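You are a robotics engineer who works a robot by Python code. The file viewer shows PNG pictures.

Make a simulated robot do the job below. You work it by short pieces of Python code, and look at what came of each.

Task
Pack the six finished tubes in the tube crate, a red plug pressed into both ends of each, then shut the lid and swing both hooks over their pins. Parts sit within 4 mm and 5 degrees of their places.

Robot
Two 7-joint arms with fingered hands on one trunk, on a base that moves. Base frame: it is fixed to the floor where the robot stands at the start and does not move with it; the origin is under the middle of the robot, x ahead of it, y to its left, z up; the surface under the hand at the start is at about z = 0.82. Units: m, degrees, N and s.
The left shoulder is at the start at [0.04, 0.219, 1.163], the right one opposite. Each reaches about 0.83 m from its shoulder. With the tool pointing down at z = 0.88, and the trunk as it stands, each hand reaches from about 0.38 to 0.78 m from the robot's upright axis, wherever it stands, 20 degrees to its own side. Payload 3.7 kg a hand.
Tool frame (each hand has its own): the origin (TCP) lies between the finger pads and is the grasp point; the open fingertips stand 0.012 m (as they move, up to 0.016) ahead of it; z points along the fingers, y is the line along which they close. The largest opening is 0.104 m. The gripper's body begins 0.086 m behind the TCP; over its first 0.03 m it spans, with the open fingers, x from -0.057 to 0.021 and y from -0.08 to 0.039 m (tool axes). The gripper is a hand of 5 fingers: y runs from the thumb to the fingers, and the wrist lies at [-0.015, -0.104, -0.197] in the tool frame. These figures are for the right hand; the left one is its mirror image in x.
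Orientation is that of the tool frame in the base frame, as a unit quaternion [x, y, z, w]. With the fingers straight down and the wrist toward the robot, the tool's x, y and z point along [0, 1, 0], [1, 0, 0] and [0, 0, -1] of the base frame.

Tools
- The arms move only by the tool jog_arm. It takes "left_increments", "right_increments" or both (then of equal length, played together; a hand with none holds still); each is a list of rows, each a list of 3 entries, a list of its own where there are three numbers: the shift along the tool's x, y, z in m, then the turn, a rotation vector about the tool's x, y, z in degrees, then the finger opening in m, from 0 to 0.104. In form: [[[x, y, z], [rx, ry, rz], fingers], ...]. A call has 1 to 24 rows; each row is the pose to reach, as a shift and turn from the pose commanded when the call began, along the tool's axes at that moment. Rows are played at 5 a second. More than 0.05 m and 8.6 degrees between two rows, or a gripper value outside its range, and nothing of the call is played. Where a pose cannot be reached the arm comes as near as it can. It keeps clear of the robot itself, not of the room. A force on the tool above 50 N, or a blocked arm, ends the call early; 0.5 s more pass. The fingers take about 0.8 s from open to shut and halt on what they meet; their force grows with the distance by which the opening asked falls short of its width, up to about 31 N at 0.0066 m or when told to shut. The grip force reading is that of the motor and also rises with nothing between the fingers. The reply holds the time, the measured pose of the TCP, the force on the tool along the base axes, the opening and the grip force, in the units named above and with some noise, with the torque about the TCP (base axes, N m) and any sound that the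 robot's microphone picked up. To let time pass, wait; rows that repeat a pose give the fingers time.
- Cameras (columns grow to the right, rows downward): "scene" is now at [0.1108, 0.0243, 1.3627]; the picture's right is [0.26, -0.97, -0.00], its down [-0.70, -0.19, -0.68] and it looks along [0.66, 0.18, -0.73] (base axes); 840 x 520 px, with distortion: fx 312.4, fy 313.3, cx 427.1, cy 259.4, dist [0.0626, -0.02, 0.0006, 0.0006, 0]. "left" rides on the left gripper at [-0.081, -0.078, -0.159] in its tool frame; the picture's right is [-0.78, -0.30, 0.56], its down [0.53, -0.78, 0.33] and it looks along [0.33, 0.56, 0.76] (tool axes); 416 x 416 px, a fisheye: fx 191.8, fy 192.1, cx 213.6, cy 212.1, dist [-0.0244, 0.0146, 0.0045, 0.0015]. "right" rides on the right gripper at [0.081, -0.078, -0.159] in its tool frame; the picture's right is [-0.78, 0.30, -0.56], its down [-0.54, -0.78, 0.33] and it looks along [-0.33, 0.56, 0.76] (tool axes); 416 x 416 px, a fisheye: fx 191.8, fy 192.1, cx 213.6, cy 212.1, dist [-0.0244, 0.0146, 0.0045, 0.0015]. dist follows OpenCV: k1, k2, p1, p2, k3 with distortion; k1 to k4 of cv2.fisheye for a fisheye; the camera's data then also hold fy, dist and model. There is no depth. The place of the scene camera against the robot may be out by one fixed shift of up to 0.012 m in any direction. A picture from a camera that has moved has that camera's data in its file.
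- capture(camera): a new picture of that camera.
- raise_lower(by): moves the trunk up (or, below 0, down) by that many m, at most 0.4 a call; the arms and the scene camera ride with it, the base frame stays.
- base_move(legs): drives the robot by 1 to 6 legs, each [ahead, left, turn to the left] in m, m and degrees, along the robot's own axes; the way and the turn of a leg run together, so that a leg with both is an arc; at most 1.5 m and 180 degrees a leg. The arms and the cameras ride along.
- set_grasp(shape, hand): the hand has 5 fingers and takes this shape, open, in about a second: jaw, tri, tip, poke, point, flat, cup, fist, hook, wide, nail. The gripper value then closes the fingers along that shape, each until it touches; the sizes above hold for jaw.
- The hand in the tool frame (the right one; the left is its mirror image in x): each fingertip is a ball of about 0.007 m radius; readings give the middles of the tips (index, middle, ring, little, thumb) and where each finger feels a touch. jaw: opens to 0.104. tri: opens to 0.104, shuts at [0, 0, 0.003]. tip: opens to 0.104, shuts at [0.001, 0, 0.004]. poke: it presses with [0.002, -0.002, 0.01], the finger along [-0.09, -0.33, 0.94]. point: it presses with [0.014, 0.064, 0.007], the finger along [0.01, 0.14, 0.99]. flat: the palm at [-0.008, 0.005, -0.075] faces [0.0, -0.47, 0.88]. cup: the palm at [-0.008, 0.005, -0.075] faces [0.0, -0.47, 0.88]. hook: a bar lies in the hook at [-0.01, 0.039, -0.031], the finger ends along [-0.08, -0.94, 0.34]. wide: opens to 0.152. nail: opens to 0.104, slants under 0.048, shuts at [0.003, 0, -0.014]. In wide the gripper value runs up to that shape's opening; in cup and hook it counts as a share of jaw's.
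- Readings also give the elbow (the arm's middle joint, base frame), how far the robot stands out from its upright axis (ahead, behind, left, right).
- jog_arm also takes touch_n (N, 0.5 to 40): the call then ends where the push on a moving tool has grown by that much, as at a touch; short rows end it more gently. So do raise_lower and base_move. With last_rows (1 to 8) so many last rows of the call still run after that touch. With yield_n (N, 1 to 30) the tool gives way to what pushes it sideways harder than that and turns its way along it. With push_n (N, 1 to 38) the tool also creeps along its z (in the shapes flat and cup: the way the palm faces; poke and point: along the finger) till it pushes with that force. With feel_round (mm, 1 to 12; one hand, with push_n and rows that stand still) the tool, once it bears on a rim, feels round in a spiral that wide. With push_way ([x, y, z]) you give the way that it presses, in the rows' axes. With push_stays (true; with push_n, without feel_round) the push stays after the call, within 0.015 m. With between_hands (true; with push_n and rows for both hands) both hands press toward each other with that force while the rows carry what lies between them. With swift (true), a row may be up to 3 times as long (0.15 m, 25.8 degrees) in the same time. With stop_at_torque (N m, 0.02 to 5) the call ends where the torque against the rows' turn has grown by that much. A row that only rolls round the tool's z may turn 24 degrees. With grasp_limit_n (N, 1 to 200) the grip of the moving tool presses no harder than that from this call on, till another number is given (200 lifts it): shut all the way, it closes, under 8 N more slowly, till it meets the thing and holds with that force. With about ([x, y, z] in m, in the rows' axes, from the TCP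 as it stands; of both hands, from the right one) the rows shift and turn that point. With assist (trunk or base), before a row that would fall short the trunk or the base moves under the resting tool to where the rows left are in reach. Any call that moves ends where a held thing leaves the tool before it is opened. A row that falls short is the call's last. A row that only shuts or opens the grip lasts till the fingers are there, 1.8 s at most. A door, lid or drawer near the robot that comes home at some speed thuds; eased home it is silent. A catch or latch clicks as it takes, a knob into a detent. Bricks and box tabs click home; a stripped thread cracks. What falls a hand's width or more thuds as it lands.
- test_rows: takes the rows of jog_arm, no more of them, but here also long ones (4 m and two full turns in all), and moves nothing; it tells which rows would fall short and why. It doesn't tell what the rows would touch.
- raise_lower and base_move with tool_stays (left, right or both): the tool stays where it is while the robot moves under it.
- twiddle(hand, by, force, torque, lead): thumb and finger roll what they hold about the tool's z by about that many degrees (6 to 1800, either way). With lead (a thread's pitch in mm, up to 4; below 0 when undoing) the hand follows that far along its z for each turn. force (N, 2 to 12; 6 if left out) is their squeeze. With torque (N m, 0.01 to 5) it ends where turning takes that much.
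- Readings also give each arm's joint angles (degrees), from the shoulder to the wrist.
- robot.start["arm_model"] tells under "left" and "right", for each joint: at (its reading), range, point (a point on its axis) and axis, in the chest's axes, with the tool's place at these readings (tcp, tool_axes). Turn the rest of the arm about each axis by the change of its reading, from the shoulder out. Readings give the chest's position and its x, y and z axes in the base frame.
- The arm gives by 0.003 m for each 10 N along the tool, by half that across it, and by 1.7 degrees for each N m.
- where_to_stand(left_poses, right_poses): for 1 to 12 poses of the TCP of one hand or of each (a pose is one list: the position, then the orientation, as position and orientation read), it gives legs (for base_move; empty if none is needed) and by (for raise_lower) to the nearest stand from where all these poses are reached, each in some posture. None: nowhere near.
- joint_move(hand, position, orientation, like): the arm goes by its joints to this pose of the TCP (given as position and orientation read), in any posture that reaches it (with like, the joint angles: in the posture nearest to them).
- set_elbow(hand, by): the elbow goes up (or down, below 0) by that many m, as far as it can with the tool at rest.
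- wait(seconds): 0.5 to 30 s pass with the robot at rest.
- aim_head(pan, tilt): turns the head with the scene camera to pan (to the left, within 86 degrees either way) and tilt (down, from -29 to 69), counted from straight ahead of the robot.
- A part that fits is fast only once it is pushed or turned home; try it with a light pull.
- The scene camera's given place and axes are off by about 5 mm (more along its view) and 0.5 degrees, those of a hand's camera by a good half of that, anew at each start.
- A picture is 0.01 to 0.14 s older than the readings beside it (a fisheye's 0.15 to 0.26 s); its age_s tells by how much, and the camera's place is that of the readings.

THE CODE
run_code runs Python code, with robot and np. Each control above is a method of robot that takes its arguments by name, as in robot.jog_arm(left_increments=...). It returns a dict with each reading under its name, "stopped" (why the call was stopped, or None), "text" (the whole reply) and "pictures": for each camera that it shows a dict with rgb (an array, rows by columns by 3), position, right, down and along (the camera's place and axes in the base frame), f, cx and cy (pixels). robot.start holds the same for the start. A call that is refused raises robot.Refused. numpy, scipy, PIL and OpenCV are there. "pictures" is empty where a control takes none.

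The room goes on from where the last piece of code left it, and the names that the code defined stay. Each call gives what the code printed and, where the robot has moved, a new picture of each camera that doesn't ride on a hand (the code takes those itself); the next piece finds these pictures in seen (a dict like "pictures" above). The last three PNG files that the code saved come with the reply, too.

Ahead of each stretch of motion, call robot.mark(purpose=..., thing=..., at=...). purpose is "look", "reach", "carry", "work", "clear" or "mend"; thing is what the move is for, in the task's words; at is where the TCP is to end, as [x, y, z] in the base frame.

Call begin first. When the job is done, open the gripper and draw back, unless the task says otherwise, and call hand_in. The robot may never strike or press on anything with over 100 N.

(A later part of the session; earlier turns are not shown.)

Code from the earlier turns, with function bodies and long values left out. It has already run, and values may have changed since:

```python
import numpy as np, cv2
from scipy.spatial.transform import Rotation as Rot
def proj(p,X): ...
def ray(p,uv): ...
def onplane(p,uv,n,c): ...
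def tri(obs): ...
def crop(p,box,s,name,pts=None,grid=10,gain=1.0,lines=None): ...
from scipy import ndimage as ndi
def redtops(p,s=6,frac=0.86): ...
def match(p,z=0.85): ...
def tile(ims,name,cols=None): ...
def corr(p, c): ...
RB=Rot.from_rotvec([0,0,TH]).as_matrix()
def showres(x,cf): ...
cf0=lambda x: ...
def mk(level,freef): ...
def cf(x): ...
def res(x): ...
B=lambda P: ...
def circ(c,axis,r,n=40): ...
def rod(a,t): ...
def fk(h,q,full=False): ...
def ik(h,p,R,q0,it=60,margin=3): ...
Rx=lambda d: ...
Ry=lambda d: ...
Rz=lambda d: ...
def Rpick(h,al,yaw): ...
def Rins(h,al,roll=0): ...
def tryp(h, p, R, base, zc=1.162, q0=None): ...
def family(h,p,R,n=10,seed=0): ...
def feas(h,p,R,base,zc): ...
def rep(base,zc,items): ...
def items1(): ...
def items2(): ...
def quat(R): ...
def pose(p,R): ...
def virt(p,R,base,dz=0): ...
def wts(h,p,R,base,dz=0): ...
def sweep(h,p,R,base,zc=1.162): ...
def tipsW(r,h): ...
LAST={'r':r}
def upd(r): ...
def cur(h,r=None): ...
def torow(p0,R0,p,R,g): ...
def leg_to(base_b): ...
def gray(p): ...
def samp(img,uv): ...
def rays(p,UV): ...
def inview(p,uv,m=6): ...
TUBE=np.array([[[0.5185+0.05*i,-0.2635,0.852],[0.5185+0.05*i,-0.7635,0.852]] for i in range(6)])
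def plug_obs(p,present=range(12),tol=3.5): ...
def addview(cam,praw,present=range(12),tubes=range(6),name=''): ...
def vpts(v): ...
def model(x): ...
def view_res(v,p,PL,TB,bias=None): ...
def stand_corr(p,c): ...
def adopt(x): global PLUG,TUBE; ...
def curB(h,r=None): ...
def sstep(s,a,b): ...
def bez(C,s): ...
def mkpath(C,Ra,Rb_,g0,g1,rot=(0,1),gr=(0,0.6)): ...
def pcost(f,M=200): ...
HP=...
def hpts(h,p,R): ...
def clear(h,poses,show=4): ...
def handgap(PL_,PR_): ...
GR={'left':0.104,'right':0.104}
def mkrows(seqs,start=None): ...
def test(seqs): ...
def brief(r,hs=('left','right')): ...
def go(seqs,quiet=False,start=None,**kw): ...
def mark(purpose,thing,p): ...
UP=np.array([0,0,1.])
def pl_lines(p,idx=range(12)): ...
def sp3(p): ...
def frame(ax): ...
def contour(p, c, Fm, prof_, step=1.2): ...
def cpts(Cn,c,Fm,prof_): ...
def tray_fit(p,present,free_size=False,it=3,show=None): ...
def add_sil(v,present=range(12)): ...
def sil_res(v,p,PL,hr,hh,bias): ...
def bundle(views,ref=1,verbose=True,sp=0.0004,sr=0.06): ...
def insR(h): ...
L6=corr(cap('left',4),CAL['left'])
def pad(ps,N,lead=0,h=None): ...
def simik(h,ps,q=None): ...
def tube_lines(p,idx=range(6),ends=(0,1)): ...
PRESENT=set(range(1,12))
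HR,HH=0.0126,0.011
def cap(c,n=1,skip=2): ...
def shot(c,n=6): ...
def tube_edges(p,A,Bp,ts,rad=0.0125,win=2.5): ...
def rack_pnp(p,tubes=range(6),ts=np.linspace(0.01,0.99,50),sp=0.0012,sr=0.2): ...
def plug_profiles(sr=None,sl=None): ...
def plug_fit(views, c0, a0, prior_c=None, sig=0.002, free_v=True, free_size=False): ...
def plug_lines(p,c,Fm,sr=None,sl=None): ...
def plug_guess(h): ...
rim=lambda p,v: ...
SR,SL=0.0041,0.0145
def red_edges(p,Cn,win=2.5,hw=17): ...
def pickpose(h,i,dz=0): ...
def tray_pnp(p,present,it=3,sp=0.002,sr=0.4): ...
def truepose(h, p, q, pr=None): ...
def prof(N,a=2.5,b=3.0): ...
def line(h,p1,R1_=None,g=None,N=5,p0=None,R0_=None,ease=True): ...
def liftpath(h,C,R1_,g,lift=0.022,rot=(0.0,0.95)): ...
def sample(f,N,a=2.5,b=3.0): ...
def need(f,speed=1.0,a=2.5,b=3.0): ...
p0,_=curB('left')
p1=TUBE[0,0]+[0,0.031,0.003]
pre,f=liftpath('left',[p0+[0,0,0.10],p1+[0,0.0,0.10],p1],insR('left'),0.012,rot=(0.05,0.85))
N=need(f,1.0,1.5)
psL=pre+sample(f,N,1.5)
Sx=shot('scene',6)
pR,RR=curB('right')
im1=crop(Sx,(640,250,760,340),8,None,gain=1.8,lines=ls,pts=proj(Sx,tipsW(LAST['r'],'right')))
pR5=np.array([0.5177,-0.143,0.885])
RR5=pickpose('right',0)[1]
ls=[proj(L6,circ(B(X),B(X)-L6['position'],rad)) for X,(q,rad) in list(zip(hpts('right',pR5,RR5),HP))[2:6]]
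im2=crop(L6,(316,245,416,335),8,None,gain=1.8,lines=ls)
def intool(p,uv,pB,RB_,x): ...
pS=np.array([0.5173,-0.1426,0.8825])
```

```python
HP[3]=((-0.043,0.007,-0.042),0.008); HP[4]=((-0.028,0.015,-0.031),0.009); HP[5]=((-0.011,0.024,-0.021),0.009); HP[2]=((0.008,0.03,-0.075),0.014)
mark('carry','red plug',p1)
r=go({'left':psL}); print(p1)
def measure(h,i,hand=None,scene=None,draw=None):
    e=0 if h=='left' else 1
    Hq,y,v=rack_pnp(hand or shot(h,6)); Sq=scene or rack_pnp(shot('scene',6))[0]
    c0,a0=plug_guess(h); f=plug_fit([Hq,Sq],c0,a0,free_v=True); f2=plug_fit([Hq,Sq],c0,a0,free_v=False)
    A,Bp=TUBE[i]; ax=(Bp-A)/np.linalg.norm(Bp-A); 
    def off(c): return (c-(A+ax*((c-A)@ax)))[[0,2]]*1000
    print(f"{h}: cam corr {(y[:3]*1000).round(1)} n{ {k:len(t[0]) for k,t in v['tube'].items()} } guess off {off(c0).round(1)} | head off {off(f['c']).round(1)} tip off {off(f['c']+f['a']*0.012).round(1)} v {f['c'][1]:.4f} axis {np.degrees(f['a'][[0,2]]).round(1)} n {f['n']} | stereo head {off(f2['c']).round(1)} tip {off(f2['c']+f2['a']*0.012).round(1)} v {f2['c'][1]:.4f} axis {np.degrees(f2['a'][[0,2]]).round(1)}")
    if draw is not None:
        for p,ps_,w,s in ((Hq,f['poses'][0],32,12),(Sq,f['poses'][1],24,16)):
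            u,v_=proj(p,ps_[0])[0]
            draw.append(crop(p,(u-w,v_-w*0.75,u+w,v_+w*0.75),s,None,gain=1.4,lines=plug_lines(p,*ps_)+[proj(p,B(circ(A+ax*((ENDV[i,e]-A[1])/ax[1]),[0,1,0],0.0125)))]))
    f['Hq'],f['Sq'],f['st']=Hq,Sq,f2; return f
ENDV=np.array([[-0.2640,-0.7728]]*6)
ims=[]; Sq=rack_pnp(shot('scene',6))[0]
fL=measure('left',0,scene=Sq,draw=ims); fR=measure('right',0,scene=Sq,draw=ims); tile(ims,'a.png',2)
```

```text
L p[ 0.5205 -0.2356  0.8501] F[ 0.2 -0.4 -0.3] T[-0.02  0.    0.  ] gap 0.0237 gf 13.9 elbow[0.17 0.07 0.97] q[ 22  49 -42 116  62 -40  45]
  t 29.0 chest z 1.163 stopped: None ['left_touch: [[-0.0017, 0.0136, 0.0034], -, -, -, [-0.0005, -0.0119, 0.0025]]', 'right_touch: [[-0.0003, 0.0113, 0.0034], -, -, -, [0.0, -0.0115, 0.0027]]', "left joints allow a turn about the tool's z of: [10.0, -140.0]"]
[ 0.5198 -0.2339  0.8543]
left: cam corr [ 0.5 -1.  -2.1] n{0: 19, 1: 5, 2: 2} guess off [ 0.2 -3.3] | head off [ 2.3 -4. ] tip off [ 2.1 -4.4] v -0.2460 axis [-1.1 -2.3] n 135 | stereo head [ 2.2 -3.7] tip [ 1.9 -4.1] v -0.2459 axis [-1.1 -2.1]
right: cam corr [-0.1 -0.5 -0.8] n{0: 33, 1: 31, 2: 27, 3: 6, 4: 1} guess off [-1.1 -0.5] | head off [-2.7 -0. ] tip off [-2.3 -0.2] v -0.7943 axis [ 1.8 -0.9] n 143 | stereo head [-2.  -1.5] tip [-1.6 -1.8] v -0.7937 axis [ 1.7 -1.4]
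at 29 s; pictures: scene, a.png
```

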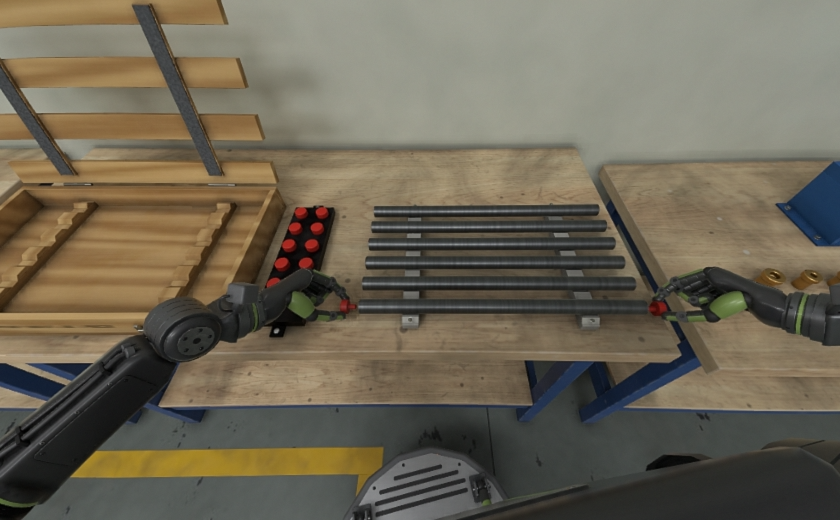

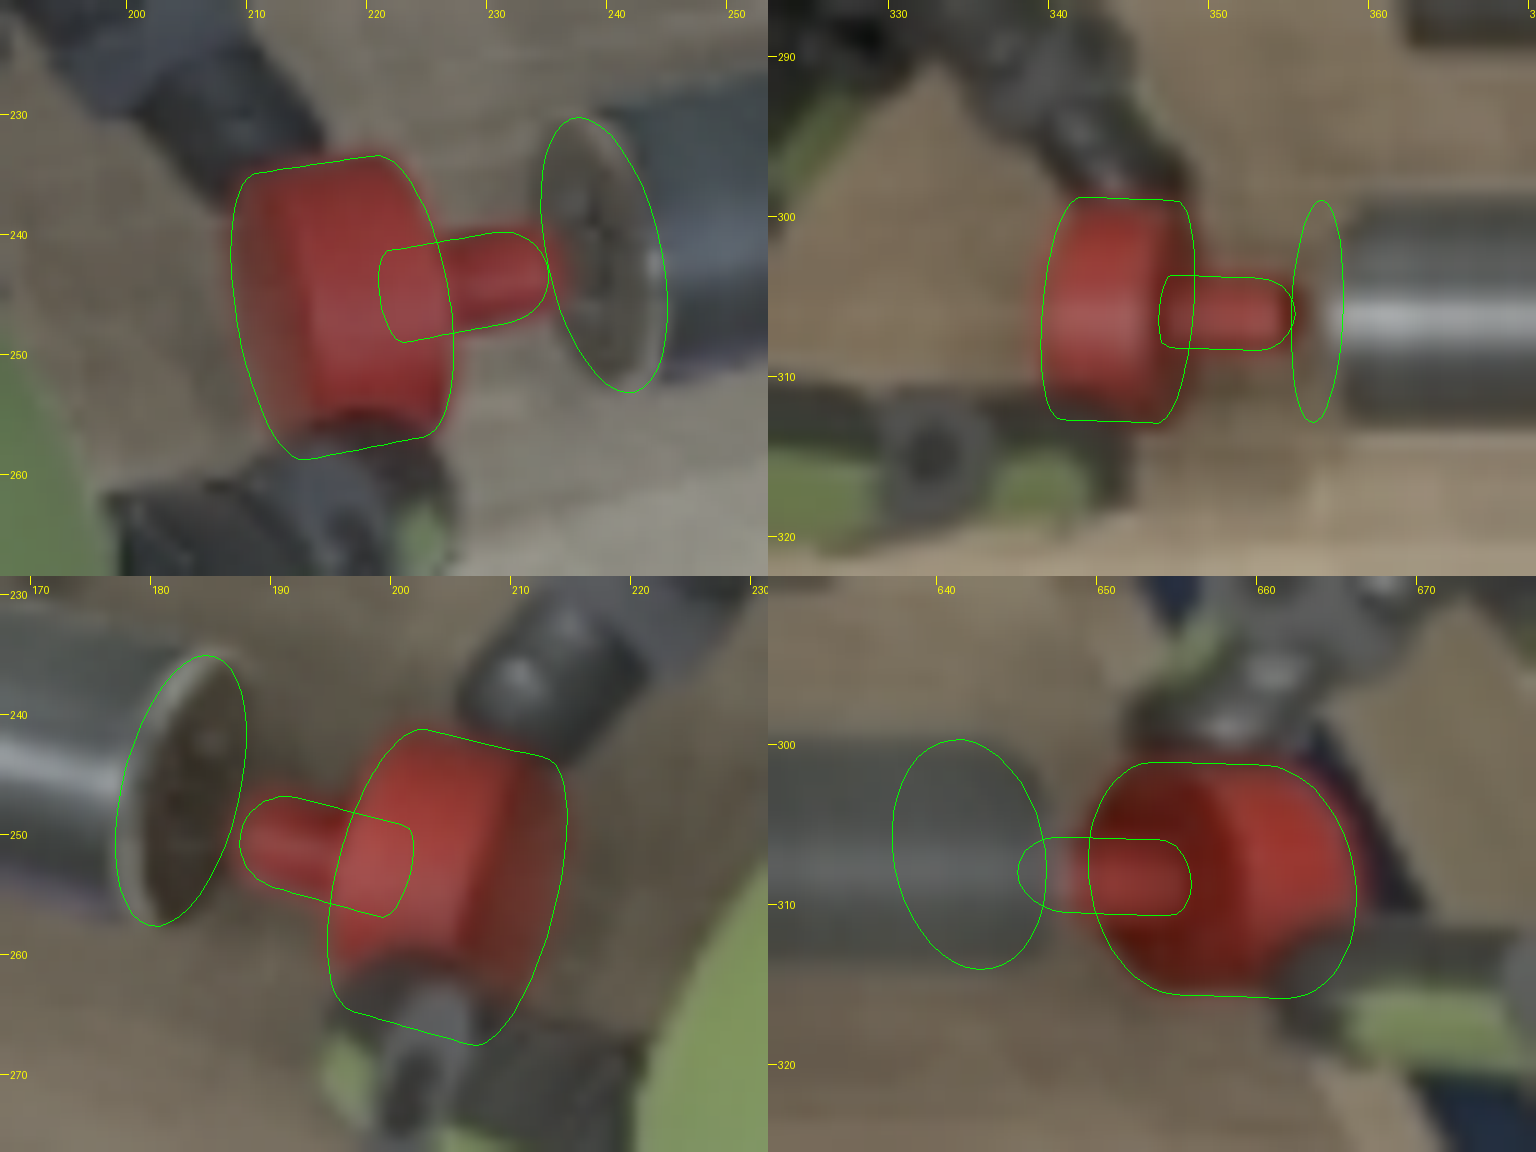

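```python
CMD={h:curB(h) for h in ('left','right')}
def go(seqs,quiet=False,**kw):
    r=upd(robot.jog_arm(**mkrows(seqs,CMD),**kw))
    for h,ps in seqs.items():
        GR[h]=ps[-1][2]; CMD[h]=(np.array(ps[-1][0]),ps[-1][1]) if r['stopped'] is None else curB(h)
    if not quiet: brief(r,list(seqs))
    return r
def test(seqs): 
    t=robot.test_rows(**mkrows(seqs,CMD))['text']; return ' | '.join(l for l in t.split('\n') if 'fingertips at' not in l)
_tube_edges=tube_edges
def tube_edges(p,*a,**k):
    if p.get('cam')=='left':
        if '_wb' not in p: p['_wb']=np.clip(p['rgb']*np.array([1.1,1.0,0.93]),0,255); p['_wbsp']=[ndi.spline_filter(p['_wb'][...,c]) for c in range(3)]
        p=dict(p); p['rgb']=p['_wb']; p['_sp']=p['_wbsp']; p['_spid']=id(p['rgb'])
    return _tube_edges(p,*a,**k)
fL=measure('left',0,scene=Sq)
AX=(TUBE[0,1]-TUBE[0,0])/0.5; DIR={'left':AX,'right':-AX}
corrn={'left':np.array([-0.0016,0,0.0042]),'right':np.array([0.0019,0,0.0011])}
togo={'left':0.018,'right':0.0213}
seq={}
for h in CMD:
    p0,R0_=CMD[h]; g0=togo[h]-SL
    adv=[0.3*g0,0.65*g0,g0]+[g0+d for d in (0.0015,0.003,0.0045,0.006,0.0075,0.008)]
    seq[h]=[(p0+corrn[h]*min(1,(k+1)/2)+DIR[h]*a,R0_,0.012) for k,a in enumerate(adv)]
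mark('work','red plugs into tube',seq['left'][-1][0])
r=go(seq,touch_n=5)
ims=[]; Sq=rack_pnp(shot('scene',6))[0]
fL=measure('left',0,scene=Sq,draw=ims); fR=measure('right',0,scene=Sq,draw=ims); tile(ims,'a.png',2)
```

```text
left: cam corr [ 0.9 -0.7 -3.4] n{0: 34, 1: 31, 2: 29, 3: 12, 5: 1} guess off [ 0.2 -3.3] | head off [ 2.3 -4. ] tip off [ 2.1 -4.6] v -0.2467 axis [-0.9 -2.7] n 135 | stereo head [ 1.7 -2.8] tip [ 1.4 -3.2] v -0.2462 axis [-1.1 -2.2]
  L p[ 0.5192 -0.2393  0.8547] F[-1.  -0.4 -0.7] T[ 0.02  0.03 -0.02] gap 0.0233 gf 15.6 elbow[0.17 0.07 0.96] q[ 22  49 -42 117  61 -41  47]
  R p[ 0.5246 -0.7972  0.8518] F[-0.4 -2.8  1.1] T[-0.02  0.02  0.01] gap 0.018 gf 26.7 elbow[ 0.16 -0.91  1.12] q[ 104  116 -131   96  148  -40  -34]
  t 30.7 chest z 1.163 stopped: stopped in row 6 (right hand): the force on the tool changed by as much as was asked; the commanded pose now lies on the row's line, as far along as the tool got ['left_touch: [[-0.0018, 0.0117, 0.0033], -, -, -, [-0.0008, -0.0112, 0.0024]]', 'right_touch: [[-0.0004, 0.0103, 0.0042], -, -, -, [-0.0042, -0.0122, 0.0036]]', "left joints allow a turn about the tool's z of: [10.0, -140.0]", "right joints allow a turn about the tool's z of: [210.0, -30.0]", "stopped in row 6 (right hand): the force on the tool changed by as much as was asked; the commanded pose now lies on the row's line, as far along as the tool got"]
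left: cam corr [ 0.8  0.1 -2.7] n{0: 32, 1: 30, 2: 29, 3: 13, 5: 1} guess off [-1.2  1.3] | head off [-1.6  2.2] tip off [-1.6  1.7] v -0.2504 axis [ 0.5 -2.3] n 138 | stereo head [-1.  1.] tip [-0.9  0.4] v -0.2508 axis [ 0.7 -2.9]
right: cam corr [-0.1 -1.  -1. ] n{0: 33, 1: 30, 2: 26, 3: 10, 4: 3} guess off [ 2.4 -1.6] | head off [ 0. -3.] tip off [-0.1 -3.8] v -0.7909 axis [-0.8 -3.7] n 126 | stereo head [ 0.7 -4.4] tip [ 0.5 -5.3] v -0.7904 axis [-1.2 -4.1]
at 31 s; pictures: scene, a.png
```

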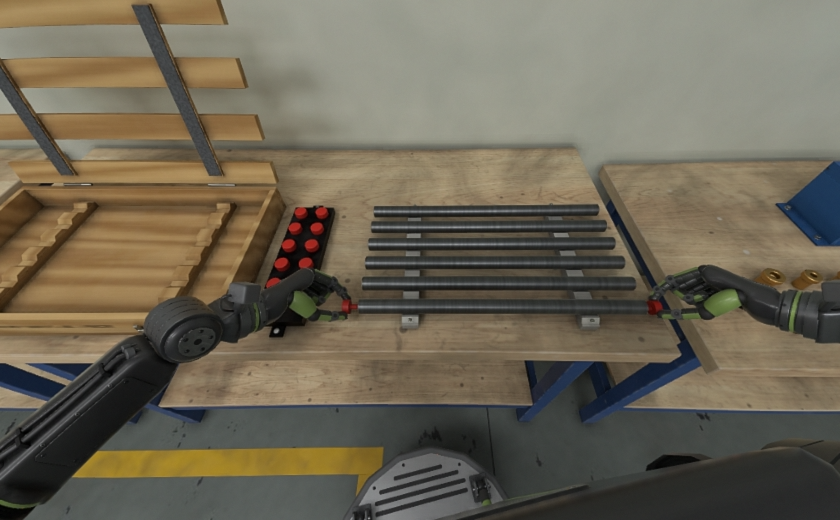

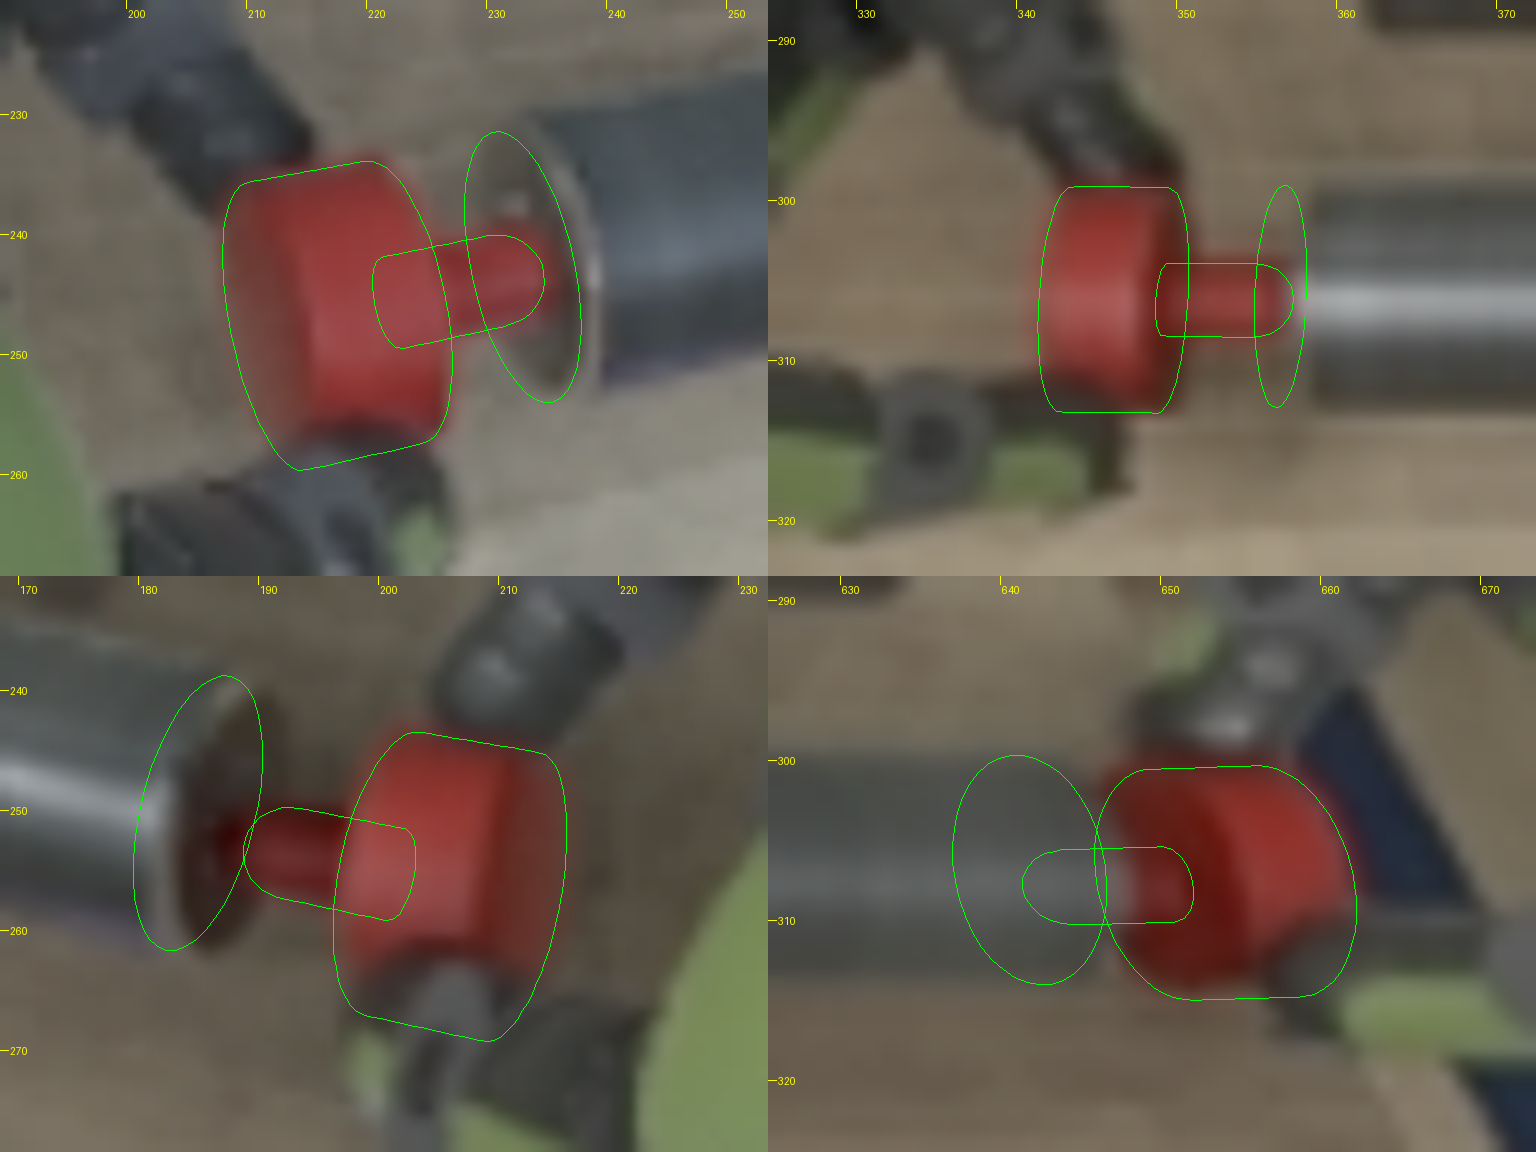

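```python
SL=0.0158
def rim_v(p,i,e,v0,win=4.0,pts=None):
    # apparent v of tube end e of tube i in view p (tube's u,z taken from the model)
    A,Bp=TUBE[i]; ax=(Bp-A)/np.linalg.norm(Bp-A); out=ax*(1 if e else -1); sp=sp3(p)
    cam=RB.T@p['position']; vv=v0
    for it in range(2):
        c=A+ax*((vv-A[1])/ax[1]); w=cam-c; outside=w@out>0; w=w-ax*(w@ax); w/=np.linalg.norm(w); n=np.cross(ax,w)
        res=[]
        for a in np.radians(np.linspace(-50,50,21)):
            d=(np.cos(a)*w*(1 if outside else -1)+np.sin(a)*n) if outside else (np.cos(a)*w+np.sin(a)*n)
            q=c+0.0119*d; uv,uv2=proj(p,B([q,q+out*0.001])); 
            if not inview(p,uv): continue
            sc=np.linalg.norm(uv2-uv); t=(uv2-uv)/sc; W_=(win if it==0 else 1.5)*max(sc,0.6)
            s=np.arange(-W_-1.5,W_+1.51,0.1); C=np.stack([samp(sp[k],uv+s[:,None]*t) for k in range(3)],1)
            f=-(C[:,2]*0.7+C[:,1]*0.3) if outside else C[:,0]-0.5*C[:,2]
            g=np.gradient(f); k=np.argmax(g[15:-15])+15
            if k<=15 or k>=len(s)-16 or f[k+12]-f[k-12]<8: continue
            if max(C[k+12,0]/max(C[k+12,1],1),C[k-12,0]/max(C[k-12,1],1))>1.45: continue
            gg=np.clip(g[k-10:k+11],0,None)**2; s0=(gg@s[k-10:k+11])/gg.sum(); res.append(s0/sc*0.001)
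            if pts is not None and it==1: pts.append(uv+s0*t)
        if len(res)<4: return np.nan
        vv=vv+np.median(res)*out[1]
    return vv
Lq,Rq=fL['Hq'],fR['Hq']; pl,pr_,ps_=[],[],[]
for e,Hq,pp,v0 in ((0,Lq,pl,-0.265),(1,Rq,pr_,-0.7735)):
    a=np.array([rim_v(Hq,i,e,v0,pts=pp) for i in range(6)]); b=np.array([rim_v(Sq,i,e,v0,pts=ps_) for i in range(6)])
    print(e,a,b,(b-a)*1000)
tile([crop(Lq,(150,110,270,270),6,None,pts=pl,gain=1.3),crop(Rq,(160,110,280,270),6,None,pts=pr_,gain=1.3)],'a.png')
tile([crop(Sq,(335,195,405,325),8,None,pts=ps_),crop(Sq,(585,195,675,325),8,None,pts=ps_)],'b.png')
u=proj(Lq,B(TUBE[0,1]))[0]; u2=proj(Rq,B(TUBE[0,0]))[0]; print(u,u2)
tile([crop(Lq,(u[0]-30,u[1]-30,u[0]+26,u[1]+26),14,None,gain=1.5),crop(Rq,(u2[0]-26,u2[1]-30,u2[0]+30,u2[1]+26),14,None,gain=1.5)],'c.png')
```

```text
0 [-0.2647 -0.2643 -0.2646 -0.2645 -0.2642 -0.2643] [-0.2691 -0.2684 -0.2675 -0.2676 -0.2673 -0.2677] [-4.443  -4.0707 -2.8781 -3.1226 -3.0976 -3.3827]
1 [-0.775  -0.7762 -0.7758 -0.7759 -0.7753 -0.7749] [    nan -0.7751 -0.7747 -0.7746 -0.7742 -0.7743] [   nan 1.0907 1.071  1.3213 1.1272 0.6576]
[392.6346 197.2673] [ 29.7997 199.8721]
at 31 s; pictures: a.png, b.png, c.png
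```

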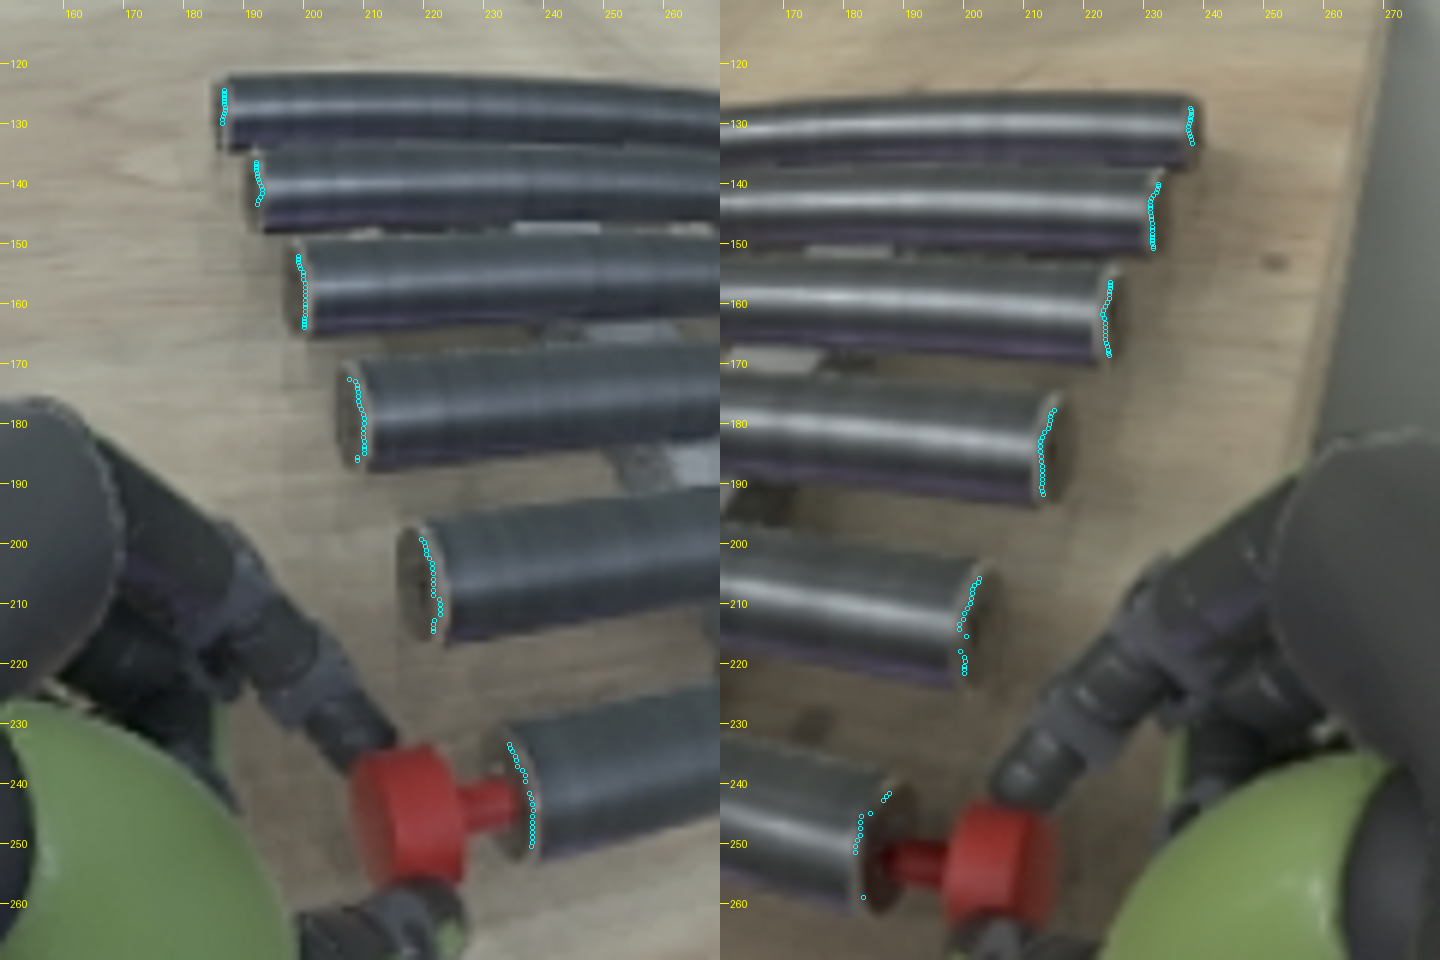

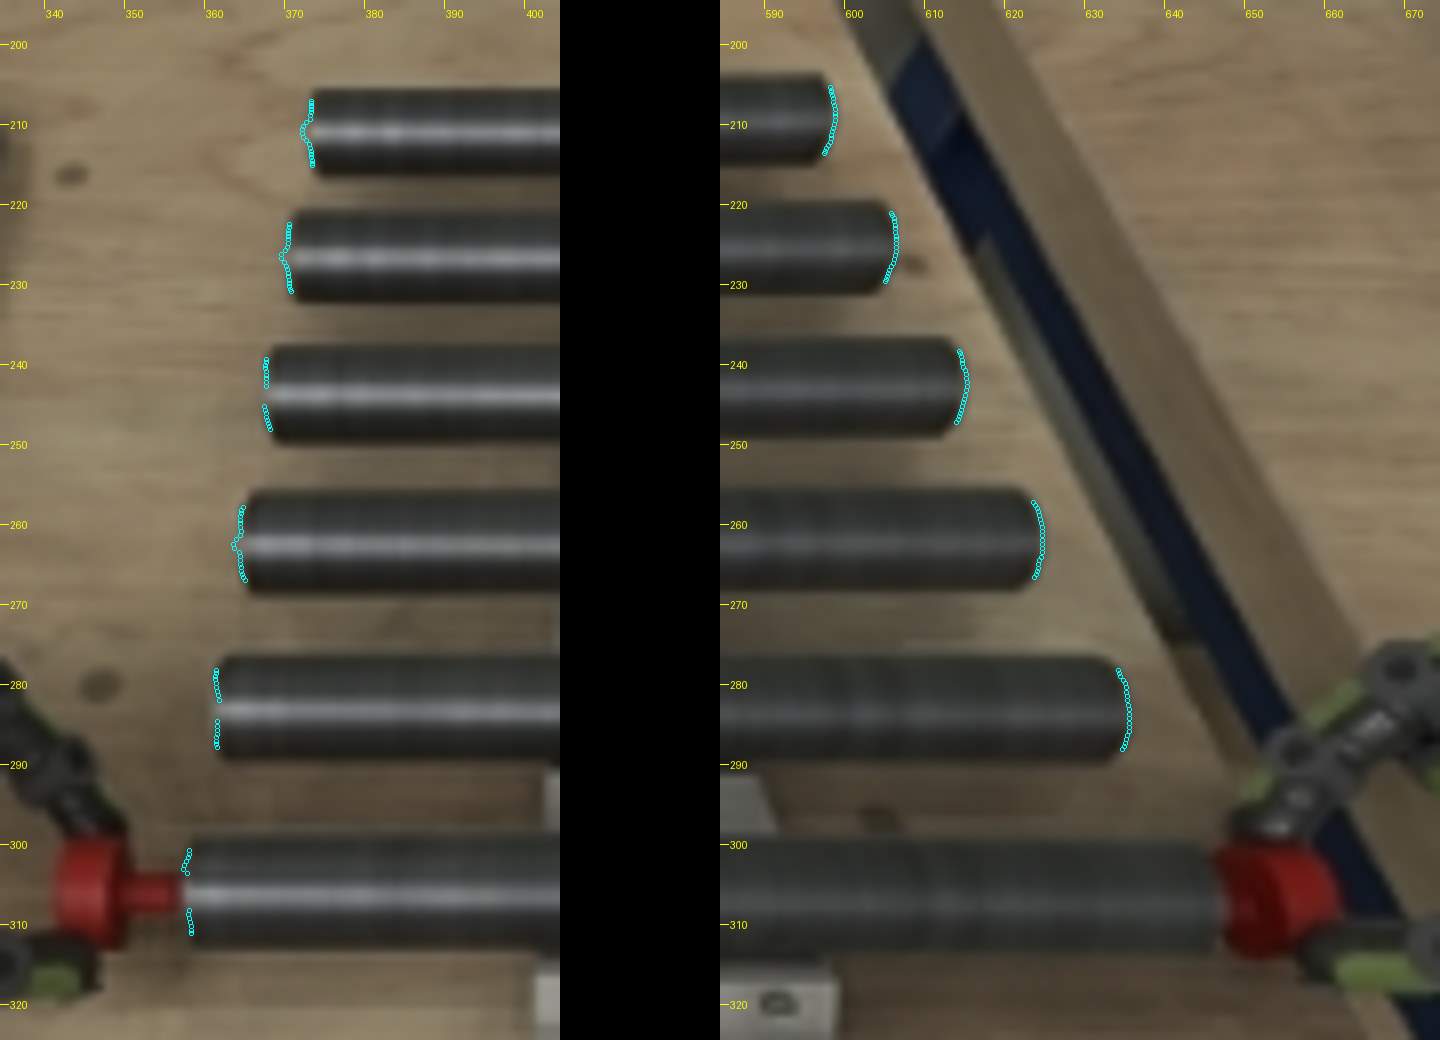

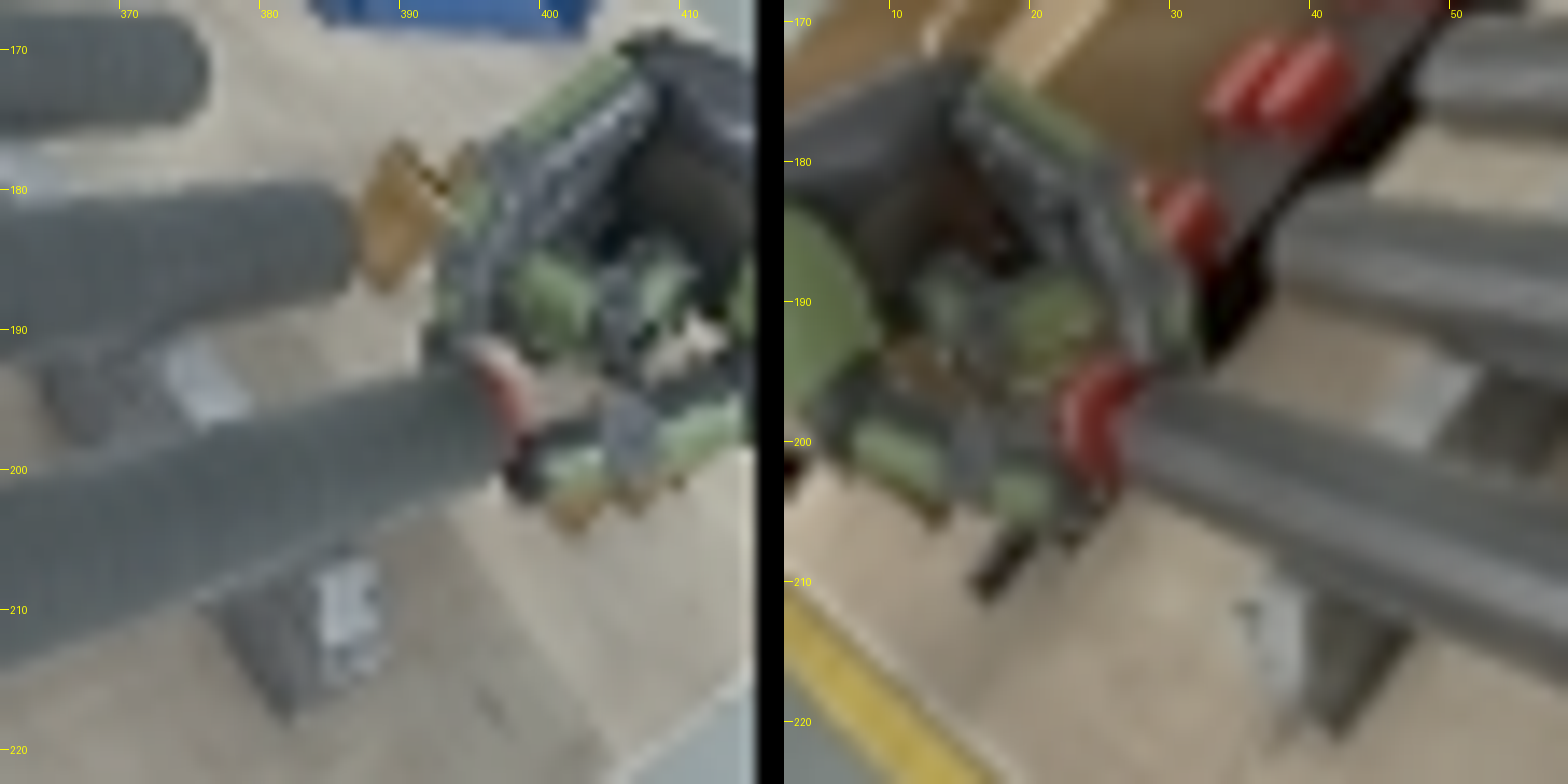

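```python
print(r['right_fingertips'],r['left_fingertips'])
ENDV=np.array([[-0.2645,-0.7755]]*6)
d={'left':np.array([0.0012,0,-0.0015]),'right':np.array([-0.0003,-0.002,0.003])}
seq={h:[(CMD[h][0]+d[h]*np.array(w),CMD[h][1],0.012) for w in ([0.5,1,0.2],[1,1,1],[1,1,1])] for h in CMD}
r=go(seq); print(r['right_fingertips'],r['left_fingertips'])
def far_off(p,i,e,gap):
    # height of the plug over the tube's axis from the red crescent seen along the tube by the other hand's camera
    A,Bp=TUBE[i]; ax=(Bp-A)/np.linalg.norm(Bp-A); out=ax*(1 if e else -1); c=A+ax*((ENDV[i,e]-A[1])/ax[1])
    w=RB.T@p['position']-c; w-=ax*(w@ax); w/=np.linalg.norm(w); n=np.cross(ax,w); sp=sp3(p); th=[]
    for a in np.radians([-24,-12,0,12,24]):
        d=np.cos(a)*w+np.sin(a)*n
        u0,u1,u2=proj(p,B([c-out*0.0008+0.0125*d,c+out*(gap+HH)+HR*d,c+out*(gap+HH)+HR*d+w*0.001]))
        if not inview(p,u1,3): return np.nan
        Ln=np.linalg.norm(u1-u0); t=(u2-u1)/np.linalg.norm(u2-u1); s=np.arange(-5,9,0.1)
        C=np.stack([samp(sp[k],u0+s[:,None]*t) for k in range(3)],1); f=C[:,0]-C[:,1]; k=f.argmax()
        if k<25 or k>len(s)-30: continue
        b1=f[max(k-35,0):k].min(); b2=f[k:k+35].min()
        i1=k; 
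        while i1>0 and f[i1]>(f[k]+b1)/2: i1-=1
        i2=k
        while i2<len(s)-1 and f[i2]>(f[k]+b2)/2: i2+=1
        th.append(((s[i2]-s[i1]-0.1)-(u1-u0)@t)/np.linalg.norm(u2-u1))
    return np.median(th) if th else np.nan
def both(i,draw=True):
    Sq=rack_pnp(shot('scene',6))[0]; H={h:rack_pnp(shot(h,6))[0] for h in ('left','right')}; out={}; ims=[]
    A,Bp=TUBE[i]; ax=(Bp-A)/np.linalg.norm(Bp-A); off=lambda c:(c-(A+ax*((c-A)@ax)))[[0,2]]*1000
    for e,h in enumerate(('left','right')):
        Hq=H[h]; sg=1 if e==0 else -1
        a=np.array([rim_v(Hq,j,e,ENDV[j,e]) for j in range(6)]); b=np.array([rim_v(Sq,j,e,ENDV[j,e]-sg*0.002) for j in range(6)])
        oth=[j for j in range(6) if j!=i and j not in DONE]
        dv=np.nanmedian((a-b)[oth])-sg*0.0022 if len(oth) else 0.001
        S_=dict(Sq); S_['position']=Sq['position']+B([0,dv,0])
        c0,a0=plug_guess(h); f=plug_fit([Hq,S_],c0,a0,free_v=True); f2=plug_fit([Hq,S_],c0,a0,free_v=False)
        face=a[i] if np.isfinite(a[i]) else ENDV[i,e]; gap=(f['c'][1]-face)*sg
        fo=far_off(H['right' if e==0 else 'left'],i,e,gap)
        print(f"{h}: guess {off(c0).round(1)} | head {off(f['c']).round(1)} tip {off(f['c']+f['a']*0.012).round(1)} axis {np.degrees(f['a'][[0,2]]).round(1)} | stereo head {off(f2['c']).round(1)} tip {off(f2['c']+f2['a']*0.012).round(1)} axis {np.degrees(f2['a'][[0,2]]).round(1)} | far {fo:.1f} | face {face:.4f} gap {gap*1000:.1f} dv {dv*1000:.1f} n {f['n']}")
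        out[h]=dict(f=f,st=f2,gap=gap,far=fo,face=face,H=Hq,S=S_,tip=off(f['c']+f['a']*0.012),tip2=off(f2['c']+f2['a']*0.012),head=off(f['c']),head2=off(f2['c']),guess=off(c0))
        for p,ps_,w,s in ((Hq,f['poses'][0],32,12),(S_,f['poses'][1],24,16)):
            u,v_=proj(p,ps_[0])[0]
            ims.append(crop(p,(u-w,v_-w*0.75,u+w,v_+w*0.75),s,None,gain=1.4,lines=plug_lines(p,*ps_)+[proj(p,B(circ(A+ax*((face-A[1])/ax[1]),[0,1,0],rr))) for rr in (0.0119,0.0043)]))
    if draw: tile(ims,'a.png',2)
    return out
DONE=set()
M=both(0)
```

```text
[[0.0012, 0.0134, 0.0032], [-0.0095, -0.0016, -0.0596], [-0.0249, -0.0041, -0.0661], [-0.037, -0.0061, -0.0697], [-0.0025, -0.0166, 0.0032]] [[0.0, 0.0165, 0.0036], [0.0089, -0.0023, -0.0591], [0.0247, -0.0035, -0.0651], [0.0364, -0.005, -0.0709], [0.0002, -0.0181, 0.0014]]
  L p[ 0.5186 -0.239   0.8538] F[0.2 0.3 0.1] T[-0.02  0.   -0.02] gap 0.0235 gf 13.8 elbow[0.17 0.07 0.96] q[ 22  49 -42 117  61 -41  47]
  R p[ 0.5237 -0.7988  0.855 ] F[ 0.  -1.4 -0.4] T[-0.01  0.01  0.02] gap 0.0183 gf 13.6 elbow[ 0.16 -0.91  1.12] q[ 104  116 -130   96  148  -40  -34]
  t 31.8 chest z 1.163 stopped: None ['left_touch: [[-0.0012, 0.0122, 0.003], -, -, -, [0.0006, -0.0118, 0.0036]]', 'right_touch: [[0.0002, 0.0096, 0.0045], -, -, -, [0.0004, -0.0113, 0.005]]', "left joints allow a turn about the tool's z of: [10.0, -140.0]", "right joints allow a turn about the tool's z of: [210.0, -30.0]"]
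[[-0.0001, 0.0139, 0.0025], [-0.0079, -0.0026, -0.0598], [-0.0262, -0.0043, -0.0662], [-0.0376, -0.0045, -0.0707], [0.0014, -0.017, 0.0031]] [[0.0, 0.0165, 0.0036], [0.0089, -0.0023, -0.0591], [0.0247, -0.0035, -0.0651], [0.0364, -0.005, -0.0709], [0.0002, -0.0181, 0.0014]]
left: guess [-1.7  0.4] | head [-1.8  0.3] tip [-1.9 -0.1] axis [ 0. -2.] | stereo head [-2.1  0.9] tip [-2.1  0.5] axis [-0.1 -1.8] | far 4.8 | face -0.2632 gap 14.2 dv 2.3 n 146
right: guess [1.5 1.6] | head [ 1.5 -2.1] tip [ 2.8 -2.9] axis [ 6. -4.] | stereo head [ 1.4 -2. ] tip [ 2.7 -2.8] axis [ 6. -4.] | far 2.7 | face -0.7765 gap 13.3 dv 0.9 n 134
at 32 s; pictures: scene, a.png
```

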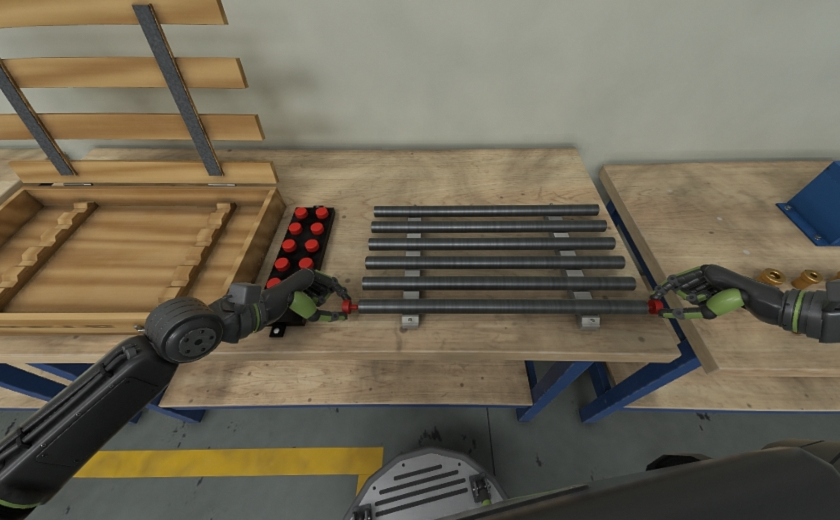

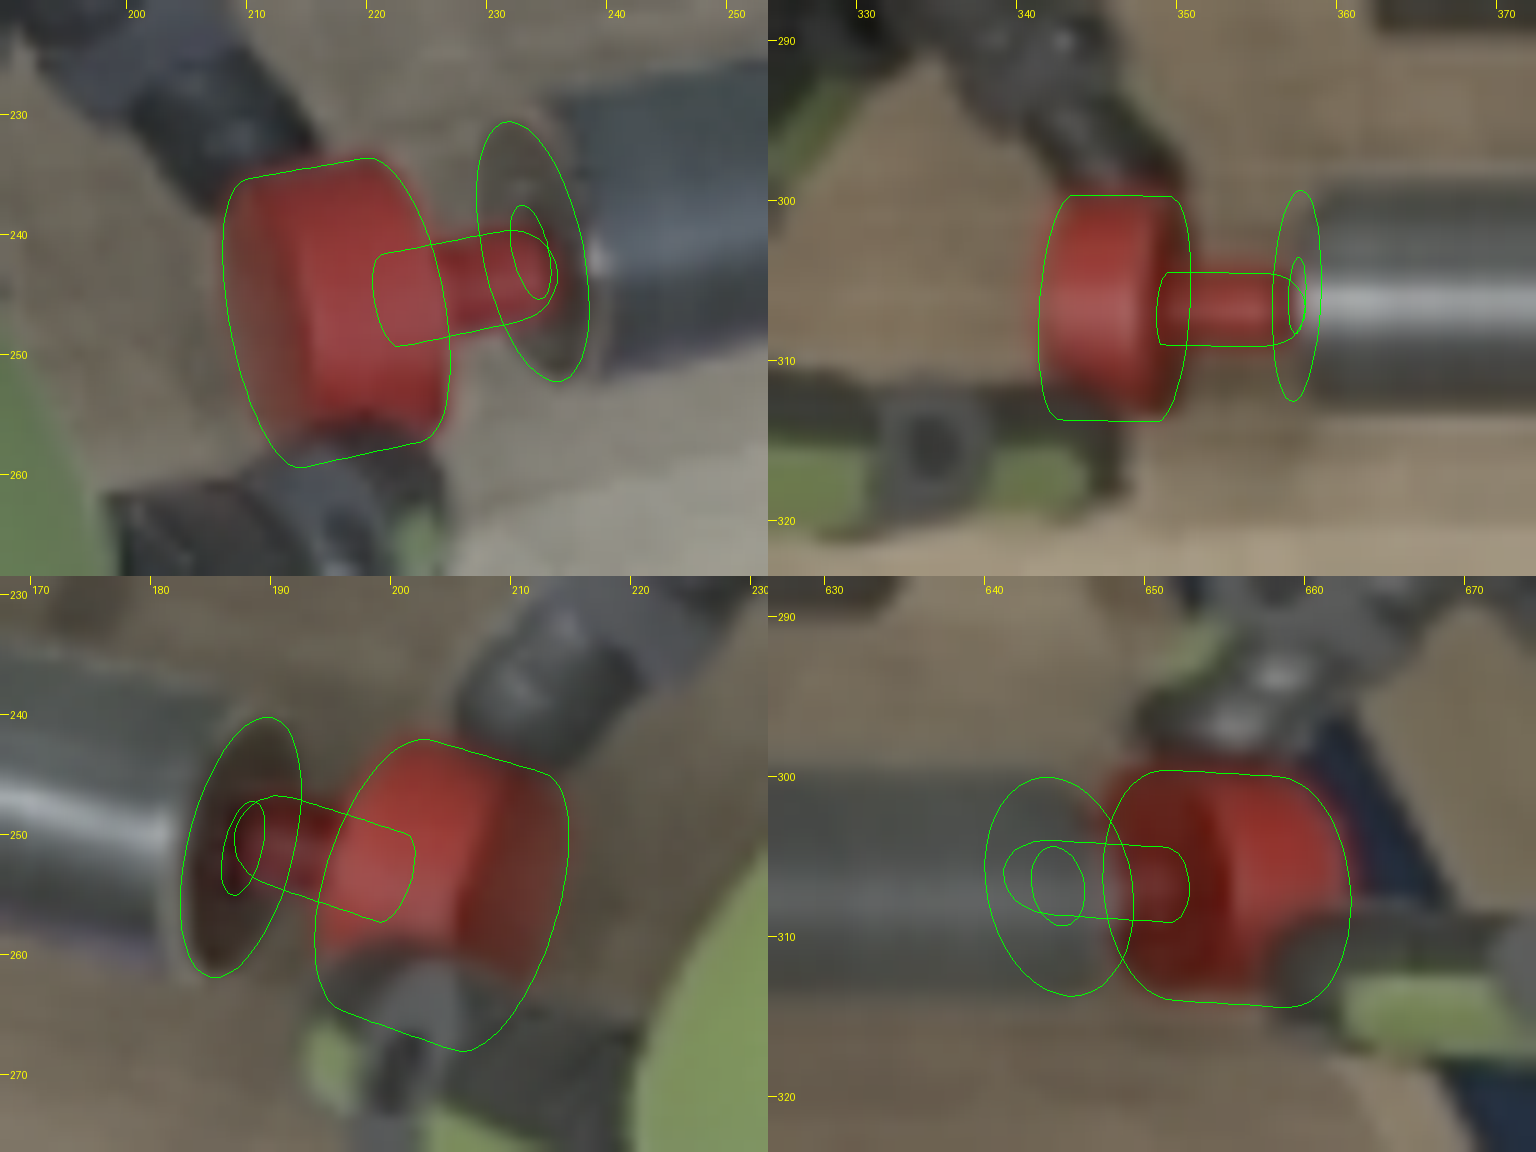

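```python
def align_rot(a,tgt,w=1.0):
    ax=np.cross(a,tgt); s=np.linalg.norm(ax); return ax/max(s,1e-9)*np.arcsin(min(s,1))*w
def feed(corrs,rots,adv,g=0.012,ncor=2):
    seq={}
    for h in corrs:
        p0,R0_=CMD[h]; piv=p0+DIR[h]*0.022; ps=[]
        for k,a in enumerate(adv[h]):
            w=min(1,(k+1)/ncor); D=Rot.from_rotvec(rots[h]*w).as_matrix()
            ps.append((piv+D@(p0-piv)+corrs[h]*w+DIR[h]*a,D@R0_,g))
        seq[h]=ps
    return seq
rots={h:align_rot(M[h]['f']['a'],DIR[h],0.8) for h in CMD}
adv=[0,0,0.001,0.002,0.003,0.004,0.005,0.006,0.0062]
seq=feed({'left':np.array([0.002,0,-0.0003]),'right':np.array([-0.0012,0,0.0017])},rots,{'left':adv,'right':adv})
r=go(seq,touch_n=5); print(r['right_fingertips'][::4],r['left_fingertips'][::4])
M=both(0)
```

```text
L p[ 0.5207 -0.2405  0.8534] F[0.7 1.4 1. ] T[-0.02 -0.01  0.03] gap 0.0214 gf 30.9 elbow[0.17 0.06 0.96] q[ 21  48 -42 116  61 -40  47]
  R p[ 0.5248 -0.7936  0.8562] F[-0.1  0.   0.2] T[-0.01 -0.03  0.01] gap 0.0103 gf 23.0 elbow[ 0.18 -0.92  1.12] q[ 108  114 -134   91  152  -47  -38]
  t 34.0 chest z 1.163 stopped: stopped in row 9 (left hand): the force on the tool changed by as much as was asked; the commanded pose now lies on the row's line, as far along as the tool got ['left_touch: [[-0.0015, 0.0125, 0.0034], -, -, -, [0.002, -0.0121, 0.002]]', "left joints allow a turn about the tool's z of: [10.0, -140.0]", "right joints allow a turn about the tool's z of: [180.0, -20.0]", "stopped in row 9 (left hand): the force on the tool changed by as much as was asked; the commanded pose now lies on the row's line, as far along as the tool got"]
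[[0.0028, 0.0021, -0.0003], [-0.004, -0.0052, -0.0008]] [[-0.0018, 0.0165, 0.0028], [0.0023, -0.0166, 0.002]]
left: guess [0.4 0.2] | head [ 0.6 -1.4] tip [-0.5 -1.5] axis [-4.8 -0.3] | stereo head [ 0.1 -0.5] tip [-1.  -0.5] axis [-4.9  0.1] | far 4.5 | face -0.2636 gap 13.1 dv 2.7 n 138
right: guess [1.9 3.3] | head [1.2 3.5] tip [1.9 3.4] axis [ 3.2 -0.7] | stereo head [0.1 3.6] tip [0.5 3.1] axis [ 1.3 -2.3] | far 4.8 | face -0.7765 gap 9.7 dv 1.4 n 22
at 34 s; pictures: scene, a.png
```

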